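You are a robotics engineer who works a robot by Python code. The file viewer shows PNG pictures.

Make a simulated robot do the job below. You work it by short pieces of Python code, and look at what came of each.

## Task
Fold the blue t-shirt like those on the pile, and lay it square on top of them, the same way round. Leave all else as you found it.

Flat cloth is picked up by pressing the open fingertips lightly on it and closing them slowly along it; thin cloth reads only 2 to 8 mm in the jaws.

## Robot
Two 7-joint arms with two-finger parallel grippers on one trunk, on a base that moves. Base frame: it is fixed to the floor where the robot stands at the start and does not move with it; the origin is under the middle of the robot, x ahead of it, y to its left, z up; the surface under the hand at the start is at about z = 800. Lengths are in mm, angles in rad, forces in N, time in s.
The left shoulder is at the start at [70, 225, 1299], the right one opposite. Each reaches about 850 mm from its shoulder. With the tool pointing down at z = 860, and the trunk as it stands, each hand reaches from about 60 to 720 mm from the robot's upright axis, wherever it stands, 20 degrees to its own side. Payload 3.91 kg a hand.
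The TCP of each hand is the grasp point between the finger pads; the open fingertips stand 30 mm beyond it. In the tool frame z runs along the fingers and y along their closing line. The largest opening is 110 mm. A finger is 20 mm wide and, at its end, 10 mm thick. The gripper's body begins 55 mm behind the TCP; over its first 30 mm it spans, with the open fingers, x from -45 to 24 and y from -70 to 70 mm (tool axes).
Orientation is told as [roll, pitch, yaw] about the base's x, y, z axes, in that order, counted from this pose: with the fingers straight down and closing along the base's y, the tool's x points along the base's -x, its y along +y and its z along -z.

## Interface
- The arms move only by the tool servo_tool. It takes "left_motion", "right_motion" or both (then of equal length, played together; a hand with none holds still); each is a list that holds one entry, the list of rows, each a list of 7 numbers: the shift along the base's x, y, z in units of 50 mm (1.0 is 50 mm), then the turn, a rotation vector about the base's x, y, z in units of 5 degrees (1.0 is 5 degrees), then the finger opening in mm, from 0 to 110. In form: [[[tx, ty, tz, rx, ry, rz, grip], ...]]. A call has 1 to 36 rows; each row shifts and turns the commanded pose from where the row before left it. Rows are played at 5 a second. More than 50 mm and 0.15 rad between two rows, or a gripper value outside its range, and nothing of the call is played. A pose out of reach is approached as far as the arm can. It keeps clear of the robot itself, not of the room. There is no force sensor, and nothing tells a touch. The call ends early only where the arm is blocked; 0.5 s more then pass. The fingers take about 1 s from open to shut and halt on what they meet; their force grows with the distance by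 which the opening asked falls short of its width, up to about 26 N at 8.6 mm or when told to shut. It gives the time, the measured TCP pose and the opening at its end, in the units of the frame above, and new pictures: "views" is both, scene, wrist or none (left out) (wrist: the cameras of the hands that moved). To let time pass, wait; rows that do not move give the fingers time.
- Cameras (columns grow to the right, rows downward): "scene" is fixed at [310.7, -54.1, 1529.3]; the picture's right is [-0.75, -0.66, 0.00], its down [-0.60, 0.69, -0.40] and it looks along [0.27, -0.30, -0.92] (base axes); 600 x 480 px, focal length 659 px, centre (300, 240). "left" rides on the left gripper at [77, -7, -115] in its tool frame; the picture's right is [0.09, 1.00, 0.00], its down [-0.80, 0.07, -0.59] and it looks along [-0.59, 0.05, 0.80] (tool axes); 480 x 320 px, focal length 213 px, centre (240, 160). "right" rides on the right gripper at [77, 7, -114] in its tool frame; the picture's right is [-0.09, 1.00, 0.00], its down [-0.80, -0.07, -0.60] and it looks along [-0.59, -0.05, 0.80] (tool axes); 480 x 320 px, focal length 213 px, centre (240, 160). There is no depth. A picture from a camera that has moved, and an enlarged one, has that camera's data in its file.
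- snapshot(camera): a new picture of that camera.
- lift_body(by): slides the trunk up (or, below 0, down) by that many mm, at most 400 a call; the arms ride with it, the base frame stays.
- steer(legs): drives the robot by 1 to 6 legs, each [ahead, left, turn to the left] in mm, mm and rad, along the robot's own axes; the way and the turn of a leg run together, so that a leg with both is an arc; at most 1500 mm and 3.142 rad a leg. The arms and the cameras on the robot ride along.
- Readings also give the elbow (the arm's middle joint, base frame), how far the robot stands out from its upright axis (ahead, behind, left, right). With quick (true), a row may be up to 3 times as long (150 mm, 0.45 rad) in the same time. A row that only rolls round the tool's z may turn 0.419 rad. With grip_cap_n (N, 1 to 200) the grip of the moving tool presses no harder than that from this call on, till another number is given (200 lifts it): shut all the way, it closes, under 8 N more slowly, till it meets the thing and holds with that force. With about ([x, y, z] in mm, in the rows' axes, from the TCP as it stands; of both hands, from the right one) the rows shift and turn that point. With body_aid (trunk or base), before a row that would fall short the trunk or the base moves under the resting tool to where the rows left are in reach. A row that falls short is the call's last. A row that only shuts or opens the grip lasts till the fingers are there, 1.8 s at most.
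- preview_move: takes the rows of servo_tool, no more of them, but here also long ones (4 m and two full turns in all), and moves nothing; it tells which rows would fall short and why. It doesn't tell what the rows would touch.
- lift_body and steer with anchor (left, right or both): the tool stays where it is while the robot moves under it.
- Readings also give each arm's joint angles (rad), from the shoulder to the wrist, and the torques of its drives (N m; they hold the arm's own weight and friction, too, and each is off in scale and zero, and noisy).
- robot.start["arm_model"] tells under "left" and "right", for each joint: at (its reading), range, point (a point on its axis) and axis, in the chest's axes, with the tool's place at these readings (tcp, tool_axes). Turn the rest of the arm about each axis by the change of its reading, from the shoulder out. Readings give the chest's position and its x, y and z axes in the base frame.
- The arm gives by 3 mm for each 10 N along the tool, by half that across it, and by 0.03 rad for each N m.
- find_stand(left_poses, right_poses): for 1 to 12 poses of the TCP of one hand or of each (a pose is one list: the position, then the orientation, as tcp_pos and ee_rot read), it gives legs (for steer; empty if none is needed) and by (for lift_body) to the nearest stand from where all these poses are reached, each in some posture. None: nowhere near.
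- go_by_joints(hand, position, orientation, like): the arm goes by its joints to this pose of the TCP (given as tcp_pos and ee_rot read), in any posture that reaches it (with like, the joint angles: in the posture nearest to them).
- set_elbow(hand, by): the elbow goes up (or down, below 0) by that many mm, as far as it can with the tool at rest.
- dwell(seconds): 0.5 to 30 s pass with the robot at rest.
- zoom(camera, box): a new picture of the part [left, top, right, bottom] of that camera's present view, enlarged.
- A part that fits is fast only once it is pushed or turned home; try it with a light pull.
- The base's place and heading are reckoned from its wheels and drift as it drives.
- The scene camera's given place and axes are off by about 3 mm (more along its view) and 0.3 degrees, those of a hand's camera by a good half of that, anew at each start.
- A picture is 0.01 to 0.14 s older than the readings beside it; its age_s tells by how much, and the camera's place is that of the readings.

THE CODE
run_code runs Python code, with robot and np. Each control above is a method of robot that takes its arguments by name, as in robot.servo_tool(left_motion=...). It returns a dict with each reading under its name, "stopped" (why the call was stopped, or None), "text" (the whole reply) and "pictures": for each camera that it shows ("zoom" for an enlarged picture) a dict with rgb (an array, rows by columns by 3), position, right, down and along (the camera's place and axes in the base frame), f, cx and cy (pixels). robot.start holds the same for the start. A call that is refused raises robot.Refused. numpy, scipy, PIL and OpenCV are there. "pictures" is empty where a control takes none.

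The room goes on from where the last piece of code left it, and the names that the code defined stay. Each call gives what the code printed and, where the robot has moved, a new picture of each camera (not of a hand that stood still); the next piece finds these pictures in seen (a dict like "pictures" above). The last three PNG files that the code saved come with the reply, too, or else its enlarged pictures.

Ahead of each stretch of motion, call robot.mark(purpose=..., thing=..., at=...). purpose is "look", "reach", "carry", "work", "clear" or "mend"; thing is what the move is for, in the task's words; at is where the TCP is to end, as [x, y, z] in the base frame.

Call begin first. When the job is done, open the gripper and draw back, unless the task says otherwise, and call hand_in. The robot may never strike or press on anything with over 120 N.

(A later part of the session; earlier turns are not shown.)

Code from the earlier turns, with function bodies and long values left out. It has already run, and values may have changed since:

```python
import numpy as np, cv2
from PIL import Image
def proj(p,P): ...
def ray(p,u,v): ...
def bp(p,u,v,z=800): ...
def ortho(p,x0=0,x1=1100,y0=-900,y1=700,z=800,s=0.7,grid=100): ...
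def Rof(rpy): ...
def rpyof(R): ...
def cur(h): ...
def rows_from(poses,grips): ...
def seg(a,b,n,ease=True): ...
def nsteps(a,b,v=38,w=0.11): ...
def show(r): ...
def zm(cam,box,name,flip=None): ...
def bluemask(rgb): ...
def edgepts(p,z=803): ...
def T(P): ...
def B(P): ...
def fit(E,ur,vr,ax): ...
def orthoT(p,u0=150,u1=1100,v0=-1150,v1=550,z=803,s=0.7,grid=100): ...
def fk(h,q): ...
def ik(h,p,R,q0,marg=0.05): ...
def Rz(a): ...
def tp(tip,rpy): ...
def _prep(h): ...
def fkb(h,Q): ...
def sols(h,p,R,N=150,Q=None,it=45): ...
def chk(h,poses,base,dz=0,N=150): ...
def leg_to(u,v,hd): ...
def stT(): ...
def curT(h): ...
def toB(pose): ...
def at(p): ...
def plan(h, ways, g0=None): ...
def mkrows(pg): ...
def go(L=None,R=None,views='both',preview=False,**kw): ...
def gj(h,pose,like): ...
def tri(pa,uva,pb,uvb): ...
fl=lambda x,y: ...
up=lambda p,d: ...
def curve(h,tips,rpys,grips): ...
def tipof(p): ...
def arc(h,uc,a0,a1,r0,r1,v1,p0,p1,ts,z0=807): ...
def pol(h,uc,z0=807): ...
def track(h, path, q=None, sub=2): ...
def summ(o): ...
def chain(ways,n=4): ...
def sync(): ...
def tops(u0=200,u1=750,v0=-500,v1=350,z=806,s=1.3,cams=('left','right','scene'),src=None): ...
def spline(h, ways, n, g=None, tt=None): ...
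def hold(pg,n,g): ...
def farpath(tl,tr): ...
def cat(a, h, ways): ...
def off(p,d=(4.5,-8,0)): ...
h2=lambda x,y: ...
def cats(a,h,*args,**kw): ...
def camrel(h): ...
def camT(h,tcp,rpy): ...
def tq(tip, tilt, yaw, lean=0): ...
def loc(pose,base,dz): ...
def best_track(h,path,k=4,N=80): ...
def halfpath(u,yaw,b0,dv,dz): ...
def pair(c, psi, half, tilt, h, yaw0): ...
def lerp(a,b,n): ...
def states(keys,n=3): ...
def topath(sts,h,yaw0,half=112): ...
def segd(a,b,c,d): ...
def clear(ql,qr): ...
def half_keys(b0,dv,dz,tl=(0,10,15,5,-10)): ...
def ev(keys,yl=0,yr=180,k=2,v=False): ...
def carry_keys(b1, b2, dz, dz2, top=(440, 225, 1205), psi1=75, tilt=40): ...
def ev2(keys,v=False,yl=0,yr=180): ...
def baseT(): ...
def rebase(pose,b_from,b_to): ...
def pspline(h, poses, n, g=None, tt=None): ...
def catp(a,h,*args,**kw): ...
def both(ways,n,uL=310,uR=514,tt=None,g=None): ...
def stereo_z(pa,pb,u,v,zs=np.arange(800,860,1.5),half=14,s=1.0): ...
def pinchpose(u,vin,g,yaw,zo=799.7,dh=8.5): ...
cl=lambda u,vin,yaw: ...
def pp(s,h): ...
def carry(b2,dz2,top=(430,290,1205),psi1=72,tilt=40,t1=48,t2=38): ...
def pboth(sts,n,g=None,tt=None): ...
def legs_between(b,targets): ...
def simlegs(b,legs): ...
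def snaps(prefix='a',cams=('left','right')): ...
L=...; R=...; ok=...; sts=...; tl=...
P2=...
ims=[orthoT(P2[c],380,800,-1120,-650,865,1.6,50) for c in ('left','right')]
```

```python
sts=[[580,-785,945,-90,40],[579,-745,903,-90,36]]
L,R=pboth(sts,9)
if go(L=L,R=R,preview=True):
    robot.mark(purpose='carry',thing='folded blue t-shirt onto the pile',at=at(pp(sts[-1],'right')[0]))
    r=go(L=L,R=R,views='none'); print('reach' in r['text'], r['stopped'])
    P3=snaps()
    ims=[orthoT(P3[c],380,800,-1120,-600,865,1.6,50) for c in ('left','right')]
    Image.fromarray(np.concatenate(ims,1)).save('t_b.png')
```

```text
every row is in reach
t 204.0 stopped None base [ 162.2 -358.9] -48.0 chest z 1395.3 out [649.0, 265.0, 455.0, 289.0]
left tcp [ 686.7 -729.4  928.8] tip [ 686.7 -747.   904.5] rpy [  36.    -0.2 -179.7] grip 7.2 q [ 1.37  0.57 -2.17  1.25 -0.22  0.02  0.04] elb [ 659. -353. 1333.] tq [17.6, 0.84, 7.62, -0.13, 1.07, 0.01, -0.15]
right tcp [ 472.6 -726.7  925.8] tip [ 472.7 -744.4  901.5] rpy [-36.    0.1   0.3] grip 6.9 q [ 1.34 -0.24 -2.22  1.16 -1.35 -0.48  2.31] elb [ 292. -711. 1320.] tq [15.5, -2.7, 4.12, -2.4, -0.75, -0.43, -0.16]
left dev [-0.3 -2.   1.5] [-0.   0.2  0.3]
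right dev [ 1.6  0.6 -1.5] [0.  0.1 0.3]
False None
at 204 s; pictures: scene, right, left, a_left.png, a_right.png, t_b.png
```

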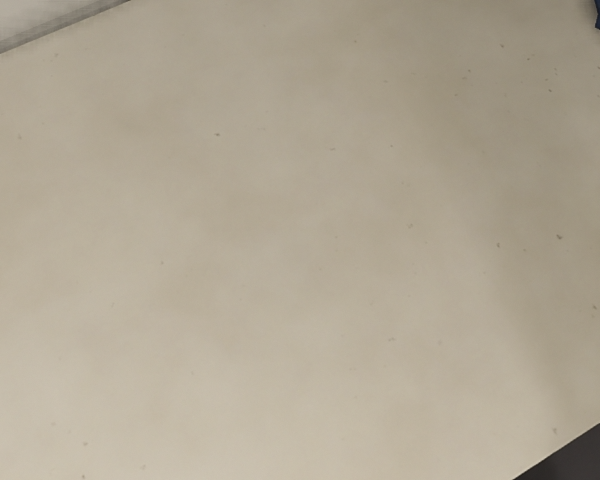

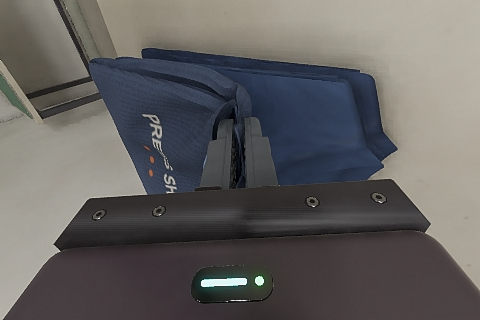

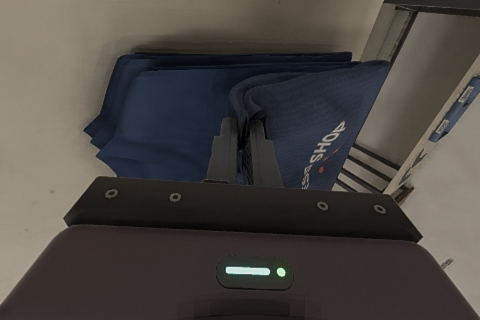

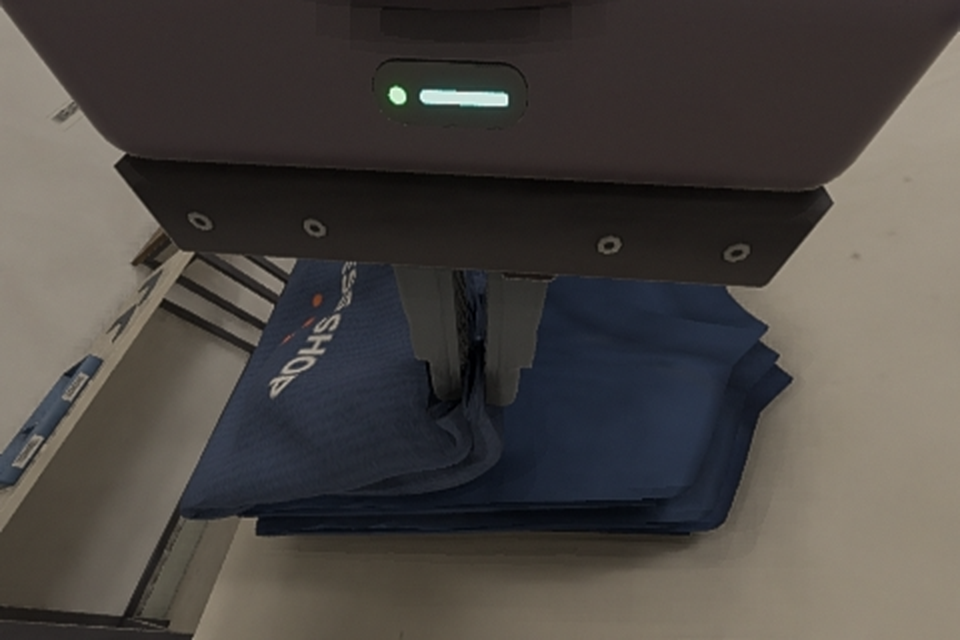

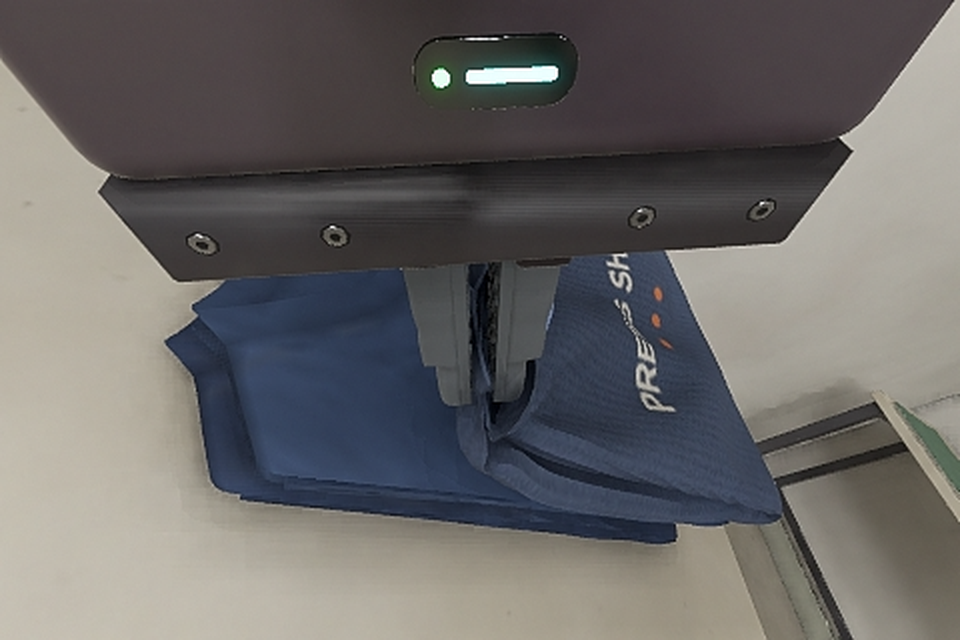

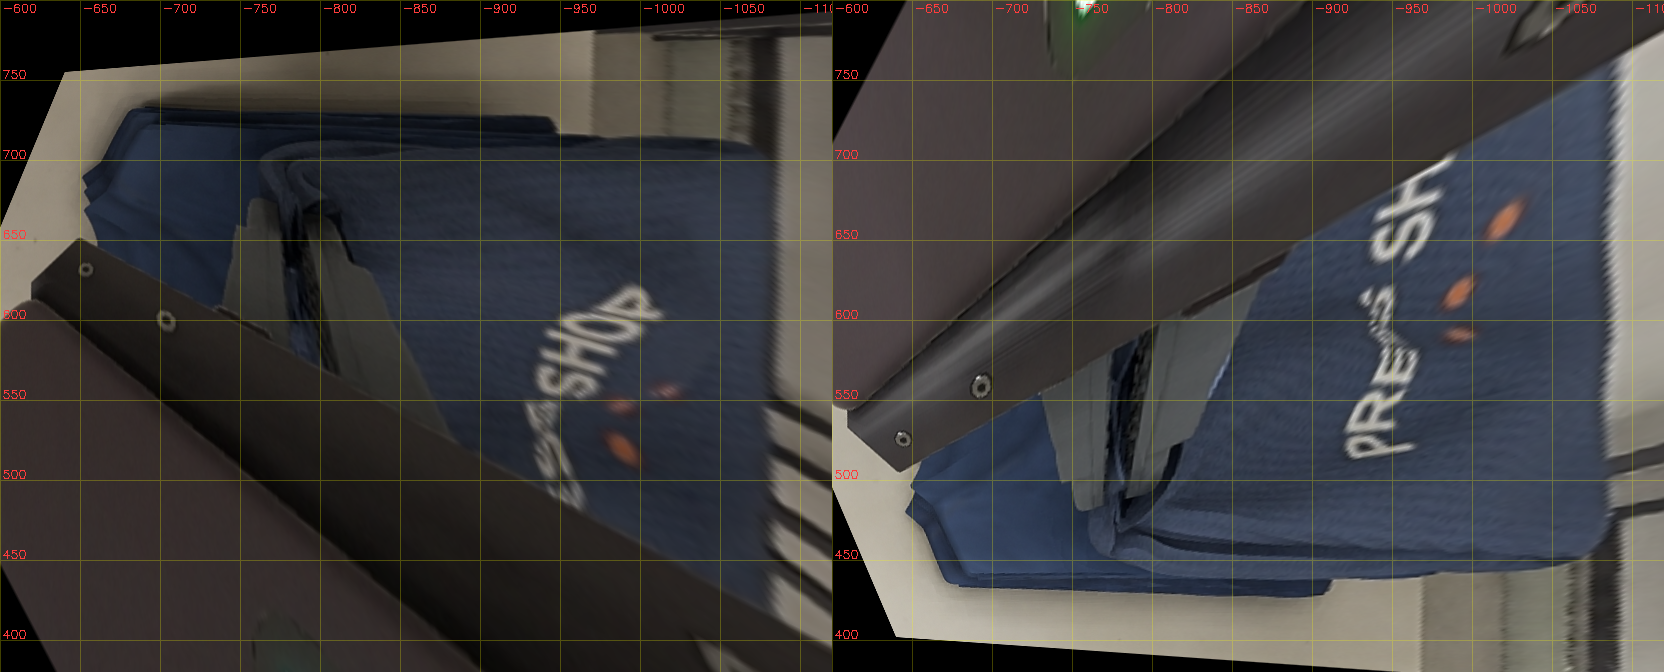

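```python
for c in ('left','right'): print(c,T(P3[c]['position']).round(1))
for z in (865,875,880,885,890,895):
    print(z,'L now',T(bp(P3['left'],*fl(180,510),z)).round(),T(bp(P3['left'],*fl(240,385),z)).round(),'L before',T(bp(P2['left'],*fl(387,530),z)).round(),'R now',T(bp(P3['right'],*fl(781,512),z)).round(),T(bp(P3['right'],*fl(722,380),z)).round(),'R before',T(bp(P2['right'],*fl(577,510),z)).round())
pl=zm('left',[270,50,400,190],'z_l.png'); pr=zm('right',[80,50,210,190],'z_r.png')
print(pl['rgb'].shape)
```

```text
left [ 763.7 -656.2 1016.5]
right [ 394.1 -656.1 1016.1]
865 L now [  705. -1075.   865.] [  591. -1075.   865.] L before [  702. -1052.   865.] R now [  454. -1070.   865.] [  576. -1078.   865.] R before [  472. -1061.   865.]
875 L now [  709. -1048.   875.] [  602. -1048.   875.] L before [  705. -1038.   875.] R now [  450. -1043.   875.] [  564. -1050.   875.] R before [  469. -1047.   875.]
880 L now [  711. -1034.   880.] [  608. -1034.   880.] L before [  706. -1032.   880.] R now [  448. -1029.   880.] [  558. -1036.   880.] R before [  467. -1040.   880.]
885 L now [  713. -1020.   885.] [  614. -1020.   885.] L before [  707. -1025.   885.] R now [  446. -1016.   885.] [  552. -1022.   885.] R before [  465. -1033.   885.]
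890 L now [  715. -1006.   890.] [  619. -1006.   890.] L before [  709. -1018.   890.] R now [  444. -1002.   890.] [  546. -1008.   890.] R before [  464. -1026.   890.]
895 L now [ 716. -992.  895.] [ 625. -992.  895.] L before [  710. -1011.   895.] R now [ 442. -988.  895.] [ 540. -994.  895.] R before [  462. -1018.   895.]
(320, 480, 3)
at 204 s; pictures: z_l.png, z_r.png
```

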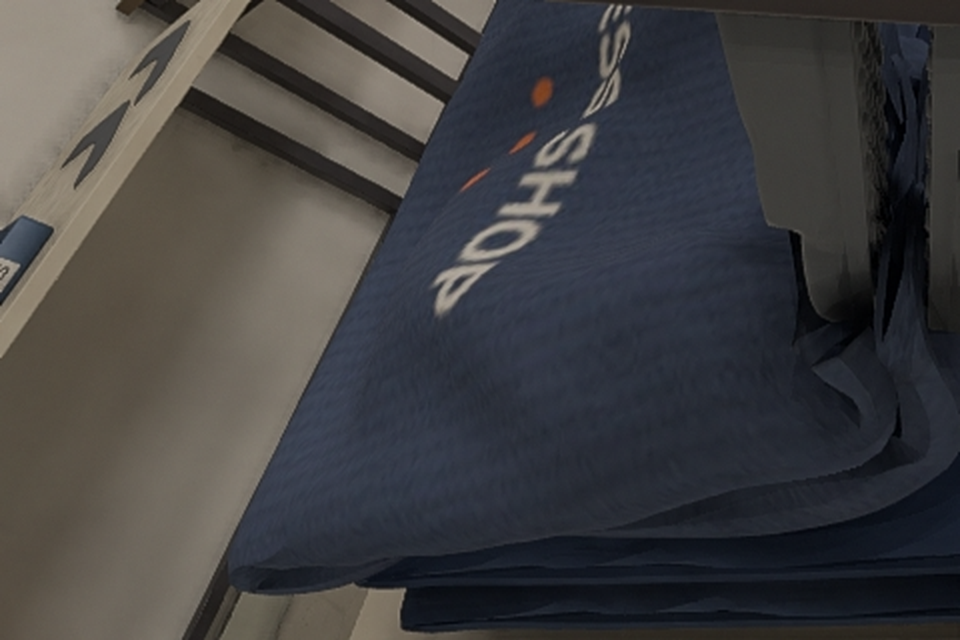

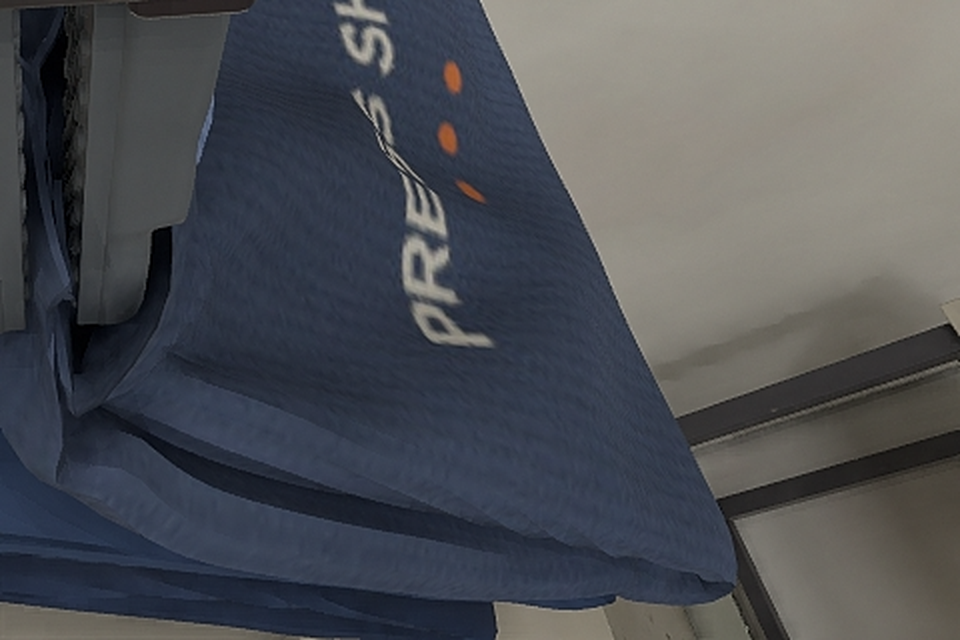

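```python
for a,b in (((542,91),(471,191)),((522,143),(447,138)),((475,181),(452,77))):
    print(tri(pl,fl(*a),pr,fl(*b)))
print('S',tri(pl,fl(565,150),pr,fl(368,55)))
# pile corners at the closed end
print('top shirt corner L',[T(bp(pl,*fl(356,583),z)).round() for z in (835,845,850)],'bottom',[T(bp(pl,*fl(402,628),z)).round() for z in (803,810)])
print('top shirt corner R',[T(bp(pr,*fl(615,600),z)).round() for z in (835,845,850)],'bottom',[T(bp(pr,*fl(495,630),z)).round() for z in (803,810)])
print('our corner L',[T(bp(pl,*fl(232,578),z)).round() for z in (865,870,875,880)]); print('our corner R',[T(bp(pr,*fl(735,582),z)).round() for z in (865,870,875,880)])
```

```text
(array([ 558.3, -936.2,  889.9]), 0.4)
(array([ 580.6, -936.5,  889.2]), 0.3)
(array([ 601.6, -937.6,  898.5]), 0.5)
S (array([ 599.1, -898.8,  892.4]), 0.1)
top shirt corner L [array([  703., -1043.,   835.]), array([  707., -1022.,   845.]), array([  708., -1011.,   850.])] bottom [array([  711., -1061.,   803.]), array([  713., -1047.,   810.])]
top shirt corner R [array([  451., -1042.,   835.]), array([  448., -1021.,   845.]), array([  447., -1010.,   850.])] bottom [array([  447., -1014.,   803.]), array([  445., -1002.,   810.])]
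our corner L [array([  707., -1070.,   865.]), array([  709., -1056.,   870.]), array([  711., -1042.,   875.]), array([  713., -1029.,   880.])]
our corner R [array([  452., -1069.,   865.]), array([  450., -1055.,   870.]), array([  448., -1042.,   875.]), array([  446., -1028.,   880.])]
at 204 s; pictures: none, as the robot has not moved
```

```python
sts=[[579,-713,890,-90,32]]
L,R=pboth(sts,6)
if go(L=L,R=R,preview=True):
    robot.mark(purpose='carry',thing='folded blue t-shirt square onto the pile',at=at(pp(sts[-1],'right')[0]))
    r=go(L=L,R=R,views='none'); print('reach' in r['text'], r['stopped'])
    P4=snaps()
    pl4=zm('left',[250,40,460,180],'z_l.png'); pr4=zm('right',[20,40,230,180],'z_r.png')
```

```text
every row is in reach
t 205.9 stopped None base [ 162.2 -358.8] -48.0 chest z 1394.8 out [629.0, 265.0, 470.0, 290.0]
left tcp [ 689.1 -696.4  915.9] tip [ 689.1 -712.4  890.5] rpy [  32.3   -0.1 -179.8] grip 7.2 q [ 1.36  0.63 -2.14  1.3  -0.29  0.   -0.  ] elb [ 660. -335. 1327.] tq [16.92, 1.72, 7.24, -0.34, 0.95, 0.04, -0.12]
right tcp [ 470.1 -697.2  913.6] tip [ 470.1 -713.   888.1] rpy [-31.9   0.1   0. ] grip 6.9 q [ 1.31 -0.25 -2.19  1.16 -1.33 -0.47  2.31] elb [ 293. -707. 1308.] tq [14.89, -3.09, 4.52, -2.12, -0.7, -0.36, -0.2]
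left dev [2.1 0.7 0.5] [-0.3  0.1  0.2]
right dev [-0.9 -0.1 -1.8] [0.1 0.1 0. ]
False None
at 206 s; pictures: scene, right, left, a_right.png, z_l.png, z_r.png
```

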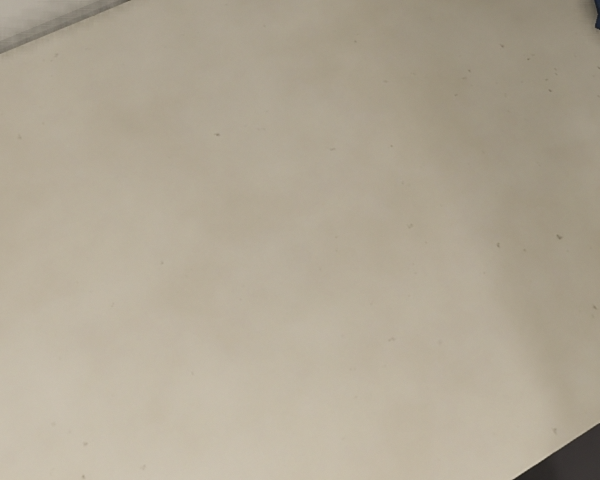

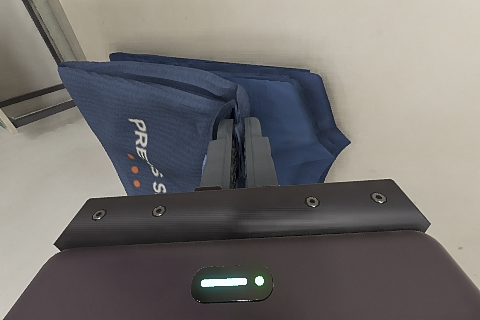

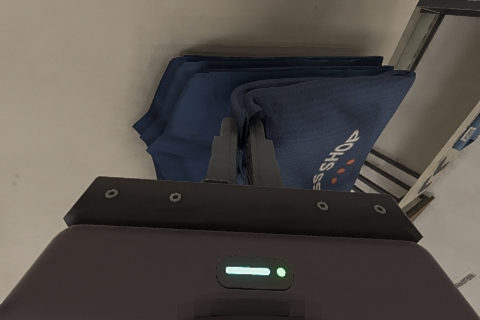

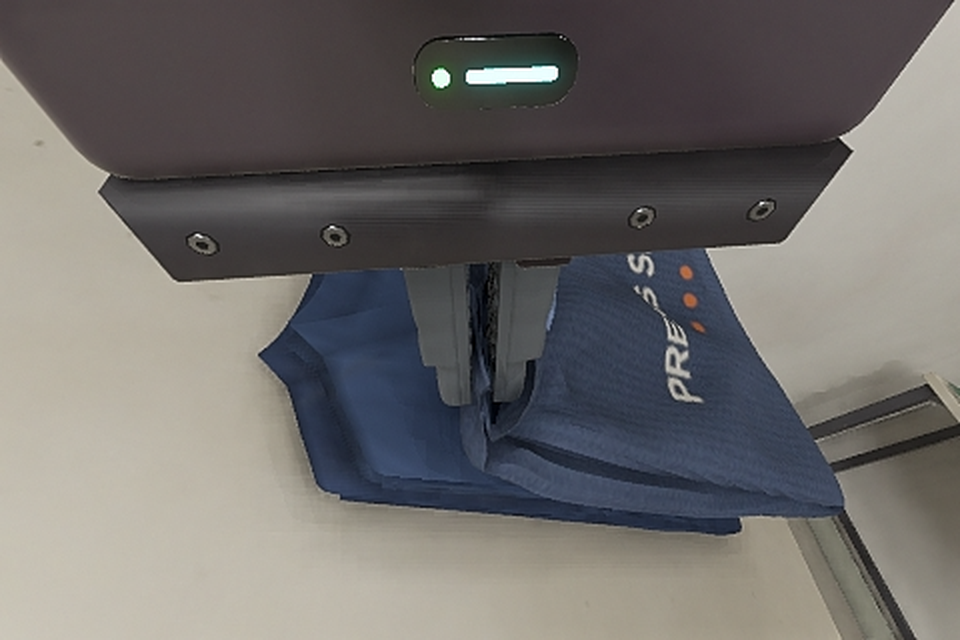

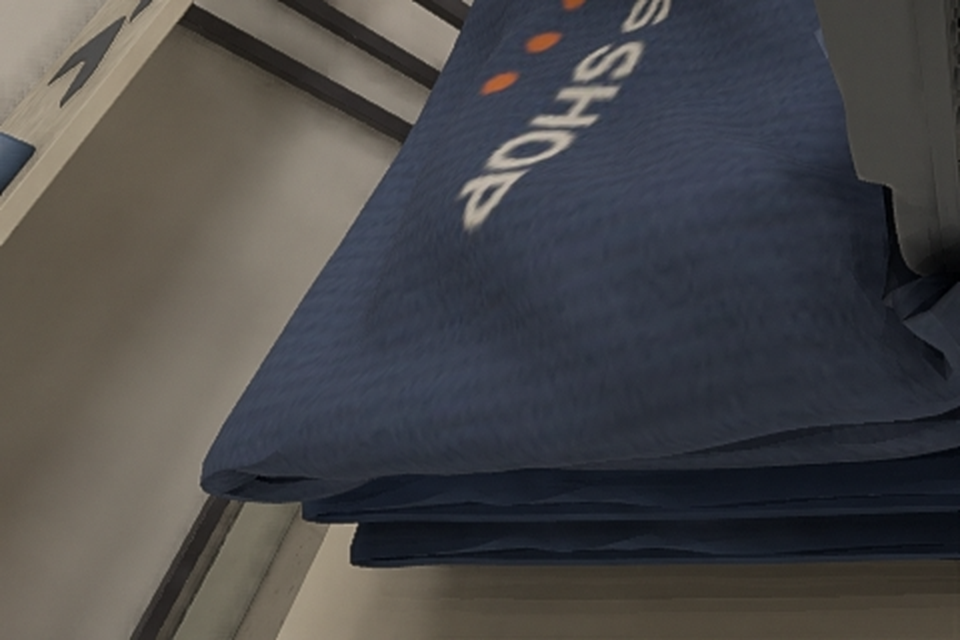

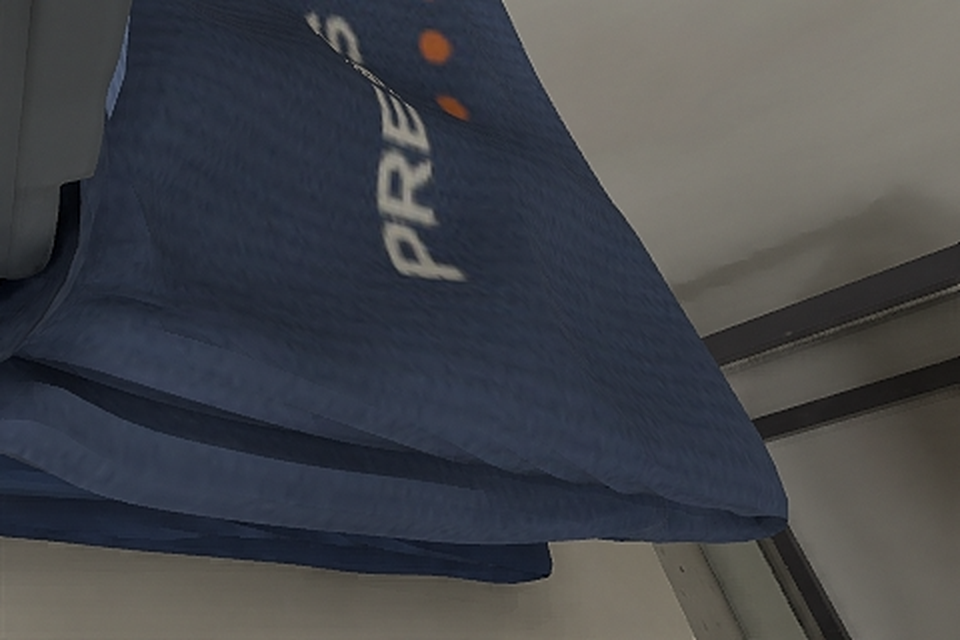

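```python
print('mid dot',tri(pl4,fl(543,42),pr4,fl(435,47)))
print('top shirt corner L',[T(bp(pl4,*fl(302,512),z)).round() for z in (840,845,850)],'bottom',[T(bp(pl4,*fl(352,562),z)).round() for z in (803,810)])
print('R bottom',[T(bp(pr4,*fl(551,574),z)).round() for z in (803,810)])
print('our corner L',[T(bp(pl4,*fl(201,482),z)).round() for z in (855,860,865,870,875,880)]); print('our corner R',[T(bp(pr4,*fl(787,522),z)).round() for z in (855,860,865,870,875,880)])
print('corner static?',tri(pl,fl(232,578),pl4,fl(201,482)),tri(pr,fl(735,582),pr4,fl(787,522)))
print('pile corner L', tri(pl,fl(356,583),pl4,fl(302,516)), tri(pl,fl(402,628),pl4,fl(352,562)))
ims=[orthoT(P4[c],380,800,-1120,-600,848,1.6,50) for c in ('left','right')]
Image.fromarray(np.concatenate(ims,1)).save('t_b.png')
```

```text
mid dot (array([ 577.6, -905.6,  891.7]), 0.4)
top shirt corner L [array([  704., -1035.,   840.]), array([  706., -1023.,   845.]), array([  708., -1012.,   850.])] bottom [array([  712., -1064.,   803.]), array([  714., -1049.,   810.])]
R bottom [array([  442., -1012.,   803.]), array([ 441., -999.,  810.])]
our corner L [array([  695., -1090.,   855.]), array([  697., -1075.,   860.]), array([  699., -1060.,   865.]), array([  702., -1046.,   870.]), array([  704., -1031.,   875.]), array([  706., -1016.,   880.])]
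our corner R [array([  450., -1082.,   855.]), array([  449., -1068.,   860.]), array([  447., -1053.,   865.]), array([  445., -1038.,   870.]), array([  443., -1023.,   875.]), array([  441., -1008.,   880.])]
corner static? (array([  711.5, -1008.4,   884.9]), 4.6) (array([  464.2, -1171.9,   826.1]), 2.8)
pile corner L (array([  708.1, -1015.5,   847.8]), 0.4) (array([  715.6, -1031.5,   818.4]), 0.4)
at 206 s; pictures: t_b.png
```

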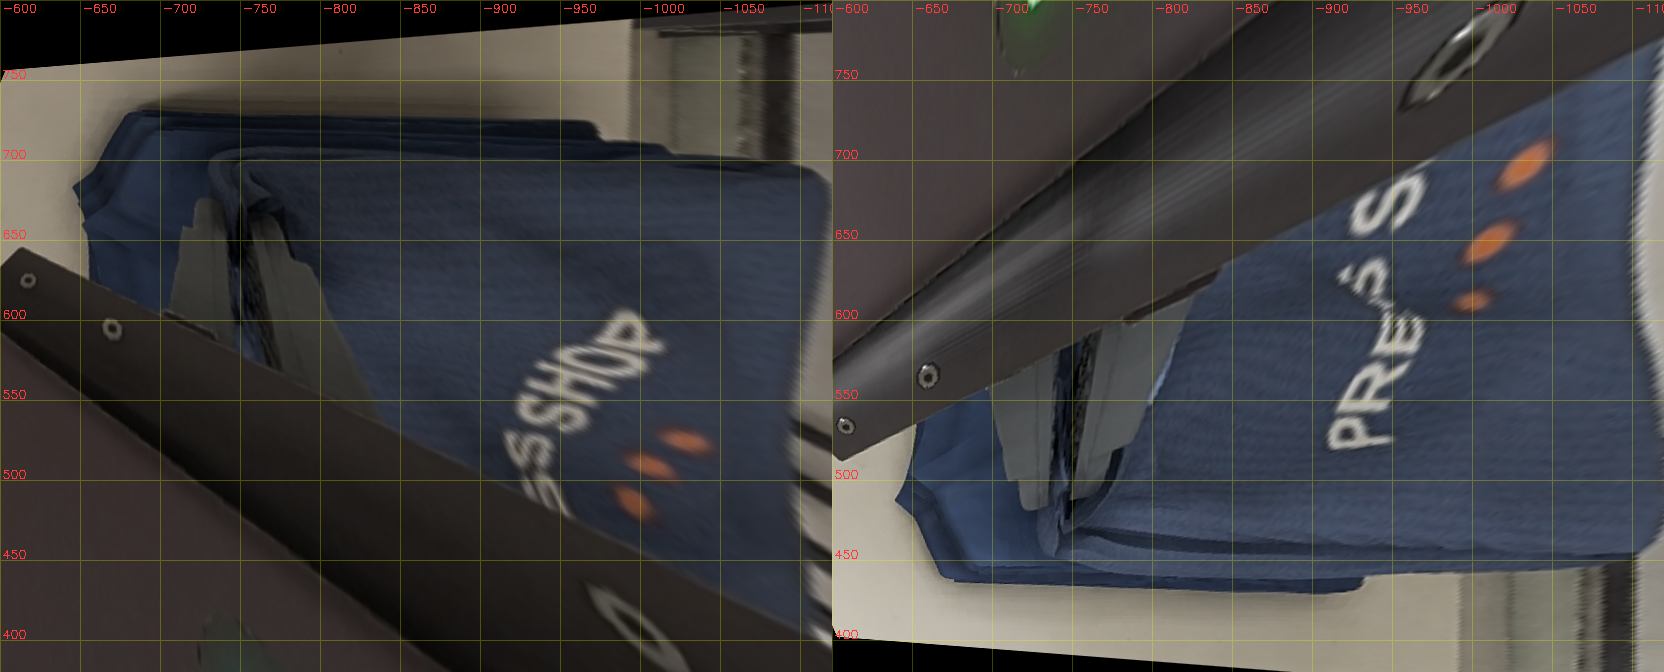

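```python
ql=zm('left',[190,70,310,190],'z_l.png'); qr=zm('right',[170,70,290,190],'z_r.png')
```

```text
at 206 s; pictures: z_l.png, z_r.png
```

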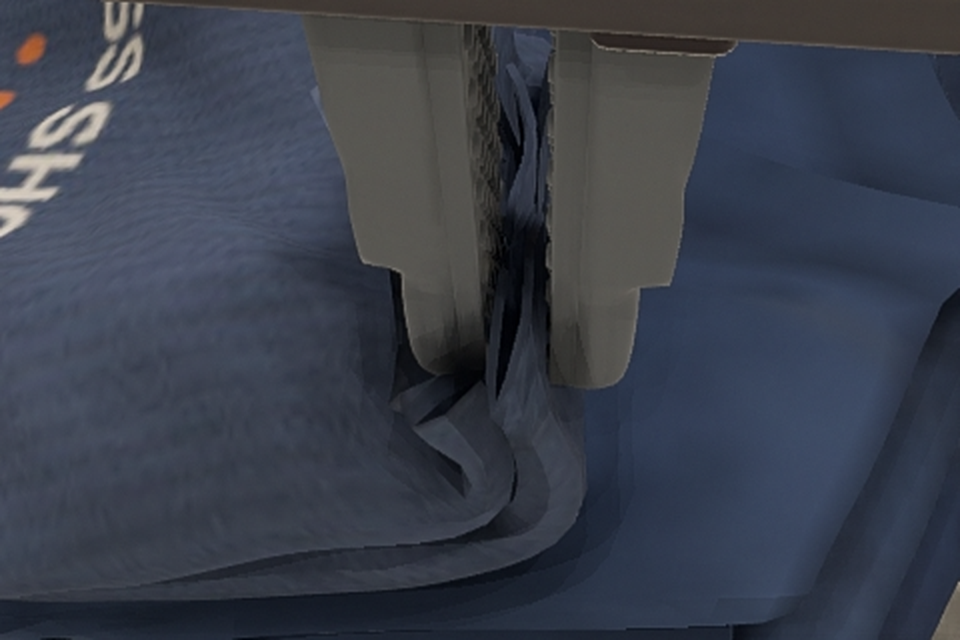

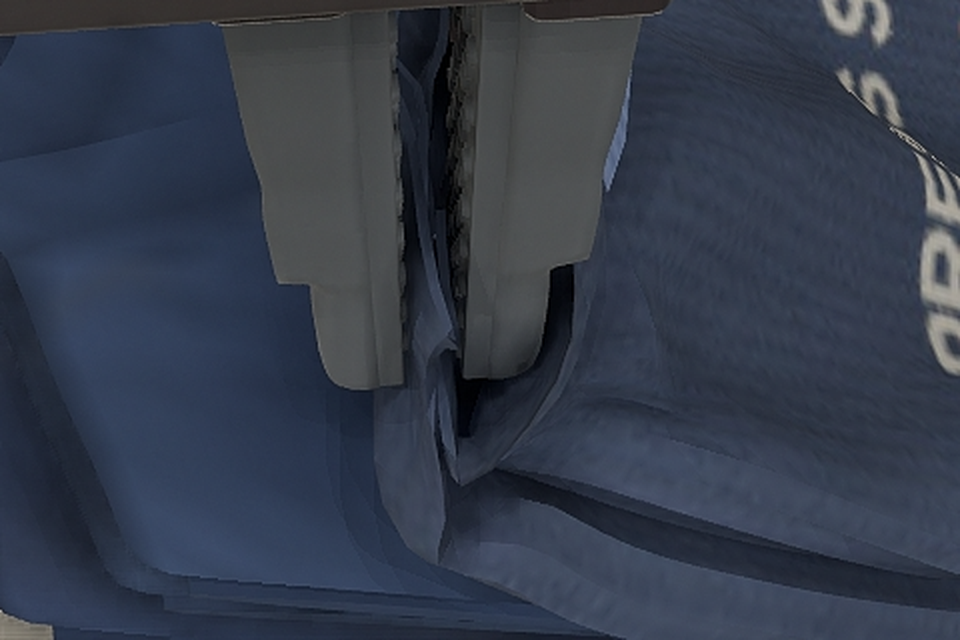

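```python
p0=robot.start['pictures']['scene']
Image.fromarray(orthoT(p0,150,950,-600,450,803,0.9,50)).save('t_s.png')
```

```text
at 206 s; pictures: t_s.png
```

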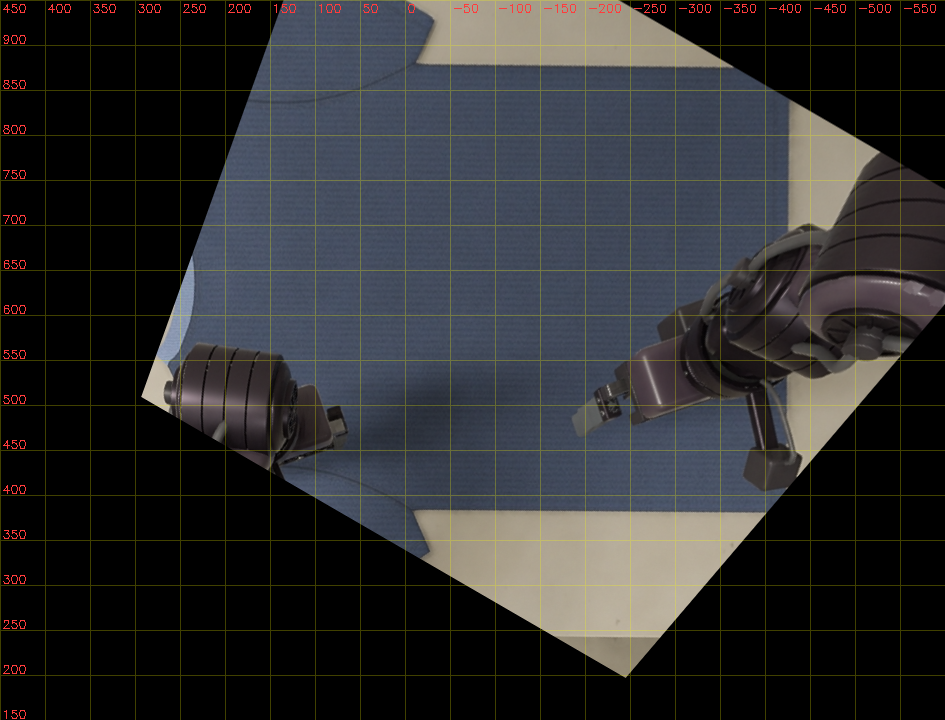

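```python
sts=[[580,-705,880,-90,34]]
L,R=pboth(sts,3)
L=hold(L,1,34); R=hold(R,1,34)
if go(L=L,R=R,preview=True):
    robot.mark(purpose='carry',thing='folded blue t-shirt, set down on the pile',at=at(pp(sts[-1],'right')[0]))
    r=go(L=L,R=R,views='none'); print('reach' in r['text'], r['stopped'])
    P5=snaps()
    pl5=zm('left',[250,40,460,180],'z5_l.png'); pr5=zm('right',[20,40,230,180],'z5_r.png')
    ql=zm('left',[170,70,330,190],'z_l.png'); qr=zm('right',[150,70,310,190],'z_r.png')
    Image.fromarray(np.concatenate([np.array(Image.open(f)) for f in ('a_left.png','a_right.png')],1)).save('t_b.png')
```

```text
every row is in reach
t 207.7 stopped None base [ 162.2 -358.8] -48.0 chest z 1397.1 out [629.0, 265.0, 474.0, 291.0]
left tcp [ 688.7 -687.7  904.8] tip [ 688.8 -704.4  879.9] rpy [  33.8    0.1 -179.8] grip 33.7 q [ 1.32  0.65 -2.15  1.3  -0.23 -0.   -0.03] elb [ 659. -331. 1322.] tq [16.62, 1.03, 7.62, 0.11, 1.07, 0.06, -0.07]
right tcp [ 472.7 -687.6  903.3] tip [ 472.7 -704.4  878.4] rpy [-33.9   0.1   0. ] grip 33.7 q [ 1.24 -0.28 -2.17  1.08 -1.36 -0.53  2.3 ] elb [ 290. -695. 1296.] tq [14.49, -3.76, 3.94, -2.15, -0.76, -0.54, -0.17]
left dev [ 0.7  0.5 -0.1] [ 0.2 -0.1  0.2]
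right dev [ 0.7  0.6 -1.6] [0.1 0.1 0. ]
False None
at 208 s; pictures: scene, right, left, z_l.png, z_r.png, t_b.png
```

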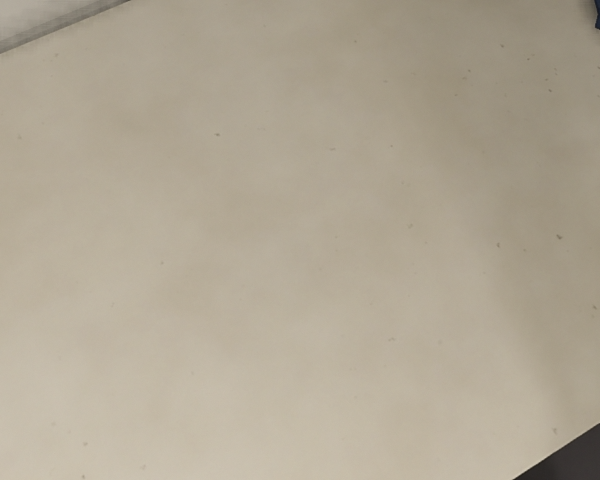

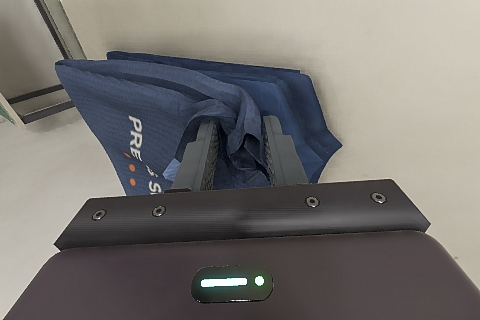

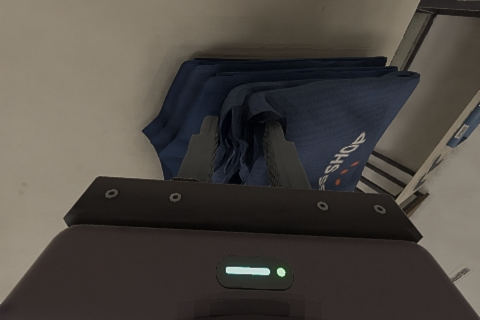

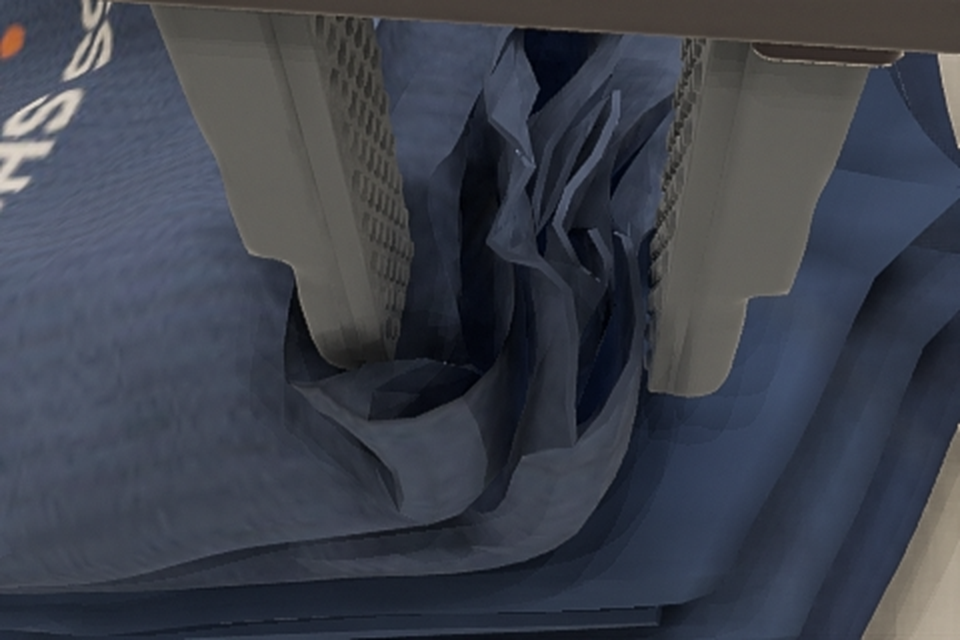

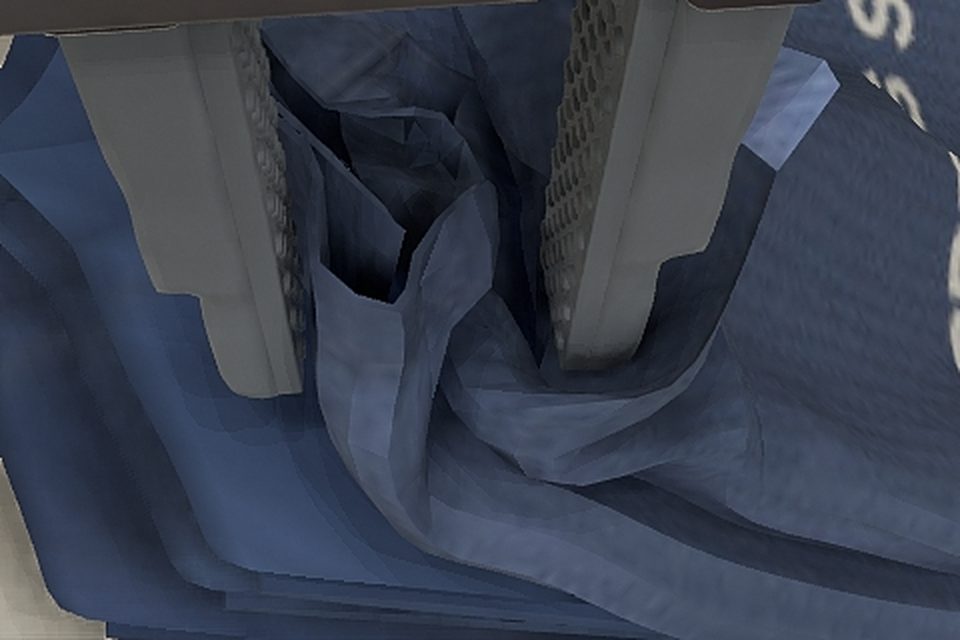

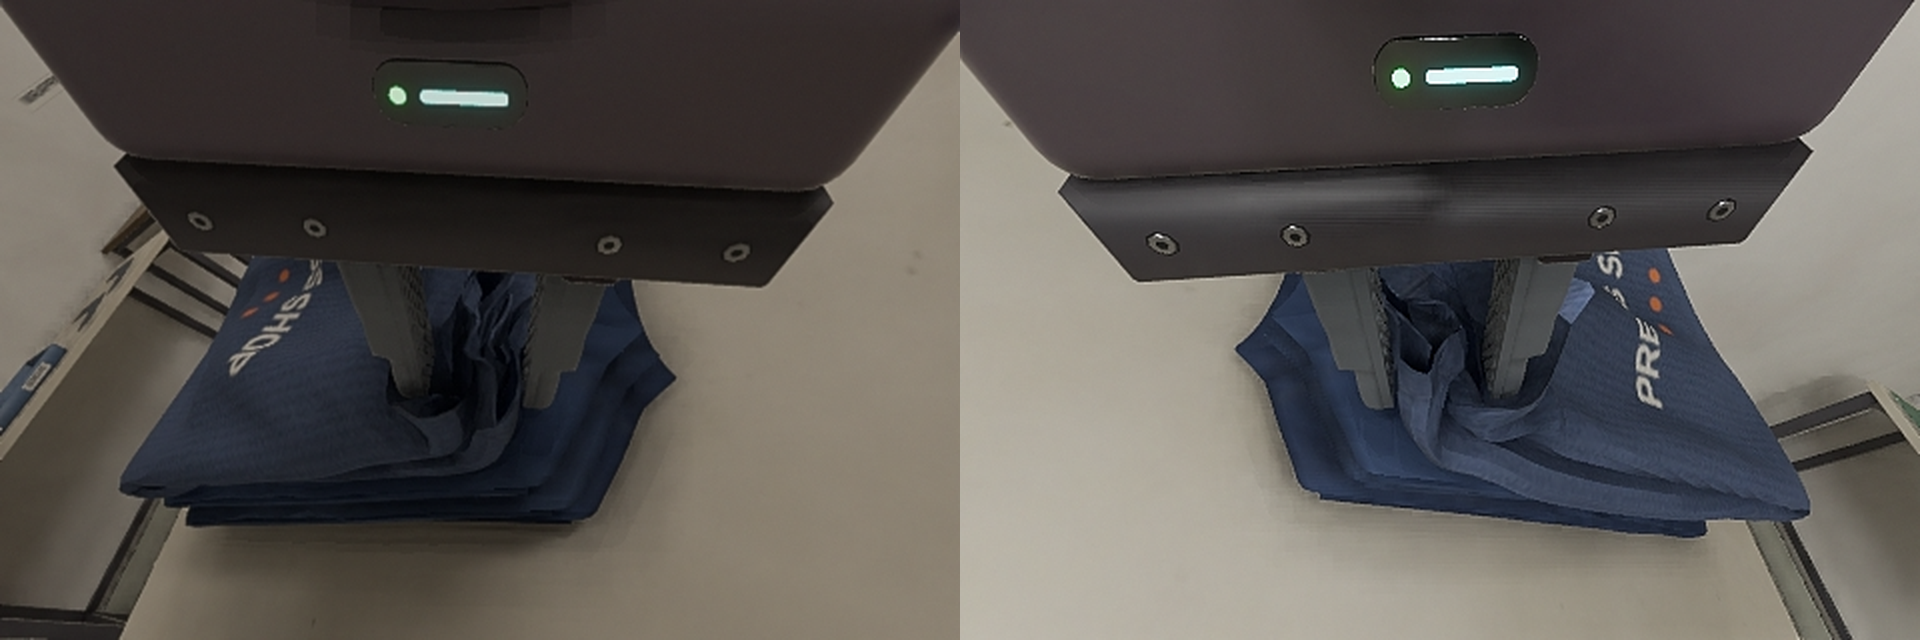

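```python
sts=[[580,-684,877,-90,24],[580,-655,874,-90,14],[580,-635,884,-90,10],[580,-645,925,-90,10],[580,-770,985,-90,12]]
L,R=pboth(sts,18,g=[34,34,34,34,34],tt=[0,0.2,0.4,0.53,0.68,1.0])
if go(L=L,R=R,preview=True):
    robot.mark(purpose='work',thing='smooth the hem edge of the blue t-shirt and lift off',at=at(pp(sts[-1],'right')[0]))
    r=go(L=L,R=R,views='none'); print('reach' in r['text'], r['stopped'])
    P6=snaps()
    ims=[orthoT(P6[c],380,800,-1120,-580,872,1.6,50) for c in ('left','right')]
    Image.fromarray(np.concatenate(ims,1)).save('t_b.png')
```

```text
every row is in reach
t 212.9 stopped None base [ 162.2 -358.8] -48.0 chest z 1394.3 out [701.0, 265.0, 366.0, 325.0]
left tcp [ 688.4 -764.8 1015.5] tip [ 688.3 -771.   986.2] rpy [  12.    -0.2 -179.9] grip 33.7 q [ 1.56  0.26 -2.06  0.94 -0.93  0.26  0.07] elb [ 620. -446. 1381.] tq [20.17, 0.9, 6.71, -1.72, 0.45, -0.01, -0.11]
right tcp [ 470.8 -764.3 1014.3] tip [ 470.6 -770.4  984.9] rpy [-11.9   0.3   0.3] grip 33.7 q [ 1.55  0.16 -1.94  1.42 -1.28 -0.16  2.  ] elb [ 221. -805. 1381.] tq [17.5, -0.94, 6.2, -2.48, -0.28, -0.36, -0.15]
left dev [ 0.4 -1.   1.2] [0.  0.2 0.1]
right dev [-1.2 -0.5 -0. ] [0.1 0.3 0.3]
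False None
at 213 s; pictures: scene, right, left, a_left.png, a_right.png, t_b.png
```

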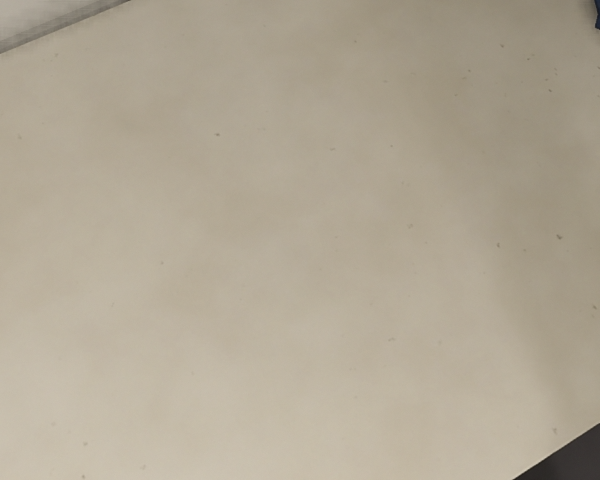

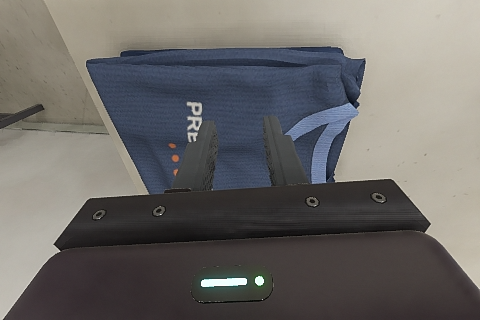

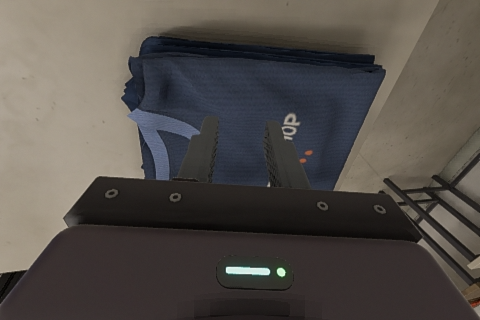

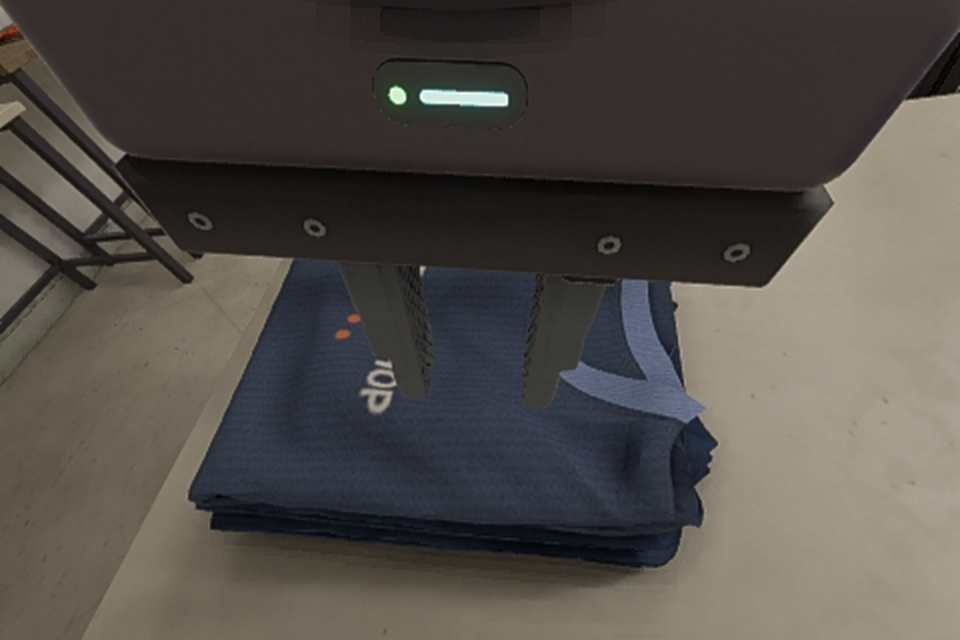

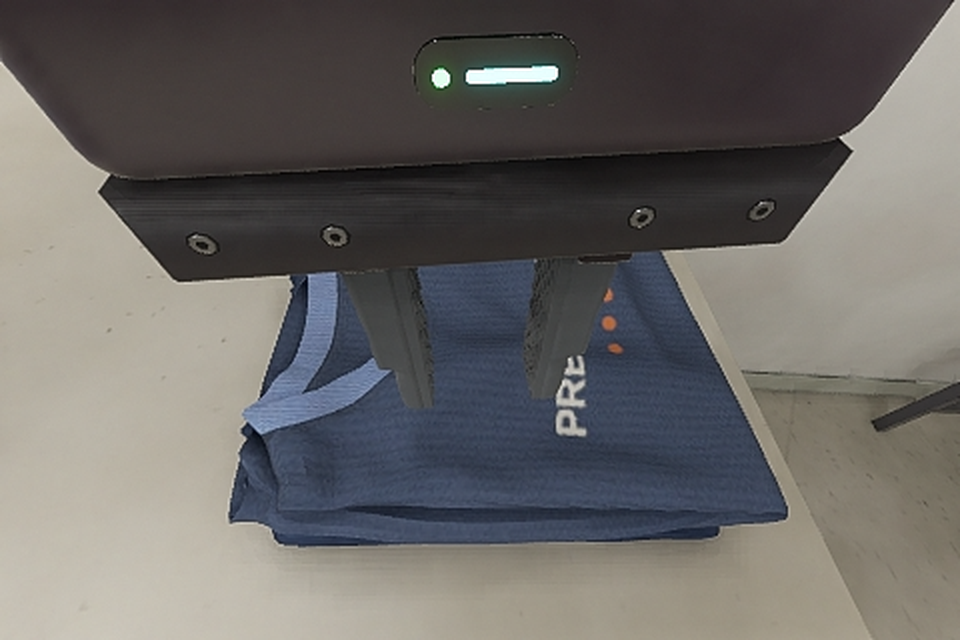

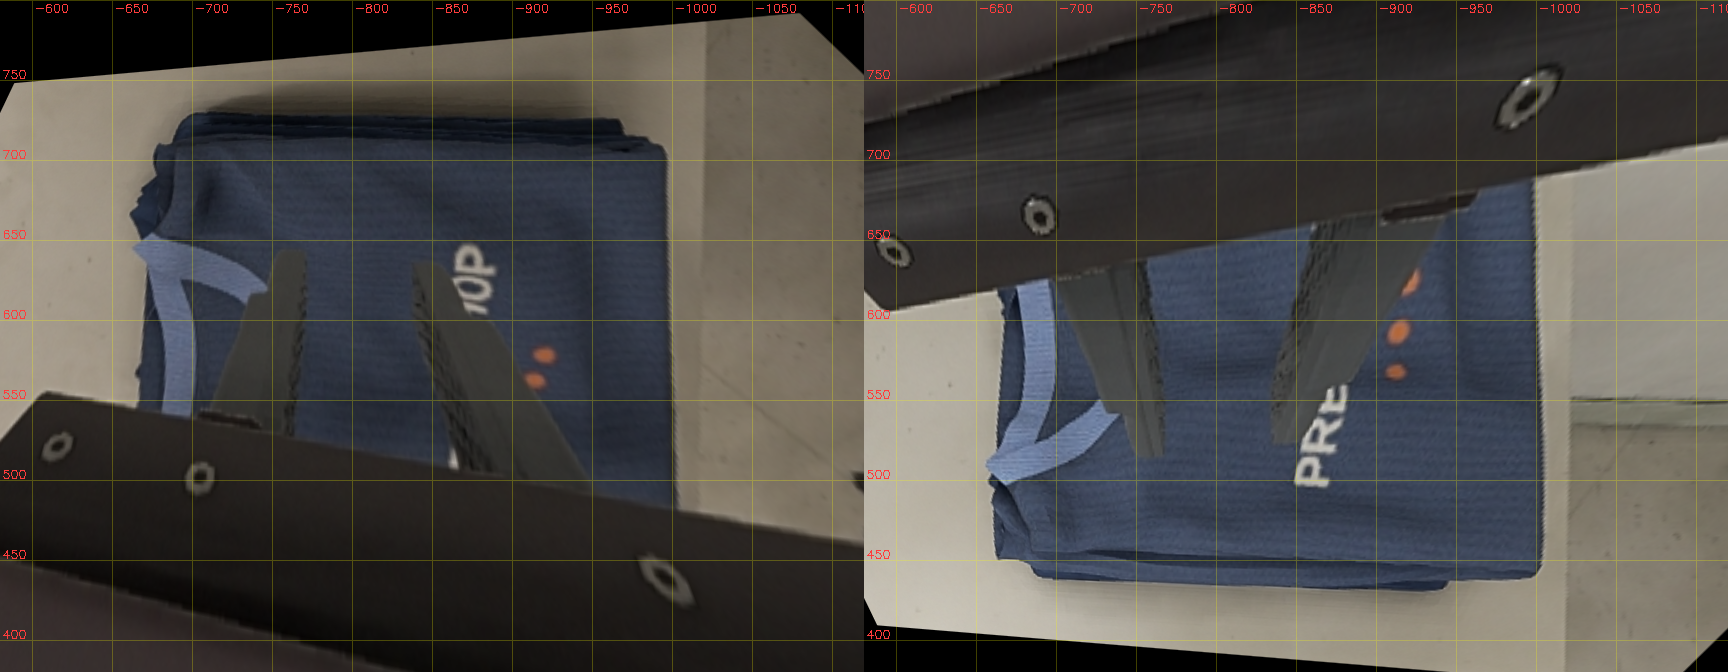

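```python
al=zm('left',[105,20,225,190],'z1.png'); ar=zm('right',[260,30,380,190],'z2.png')
bl=zm('left',[270,30,400,190],'z3.png'); br=zm('right',[70,30,200,190],'z4.png')
Image.fromarray(np.concatenate([np.array(Image.open(f)) for f in ('z3.png','z1.png')],1)).save('z_l.png')
Image.fromarray(np.concatenate([np.array(Image.open(f)) for f in ('z2.png','z4.png')],1)).save('z_r.png')
print('mid dot',tri(P6['left'],fl(354,318),P6['right'],fl(609,323)),'far dot',tri(P6['left'],fl(342,334),P6['right'],fl(608,294)))
print('closed end far corner',tri(P5['left'],fl(121,487),P6['left'],fl(189,493)),'near corner',tri(P5['right'],fl(1809-960,513),P6['right'],fl(787,515)))
Image.open('z_l.png').save('z_l.png'); Image.open('z_r.png').save('z_r.png')
```

```text
mid dot (array([ 577.5, -900.7,  891.7]), 0.3) far dot (array([ 598.5, -900.6,  900.7]), 0.5)
closed end far corner (array([ 710.6, -973.1,  894. ]), 0.7) near corner (array([ 439.1, -985. ,  886.1]), 0.1)
at 213 s; pictures: z4.png, z_l.png, z_r.png
```

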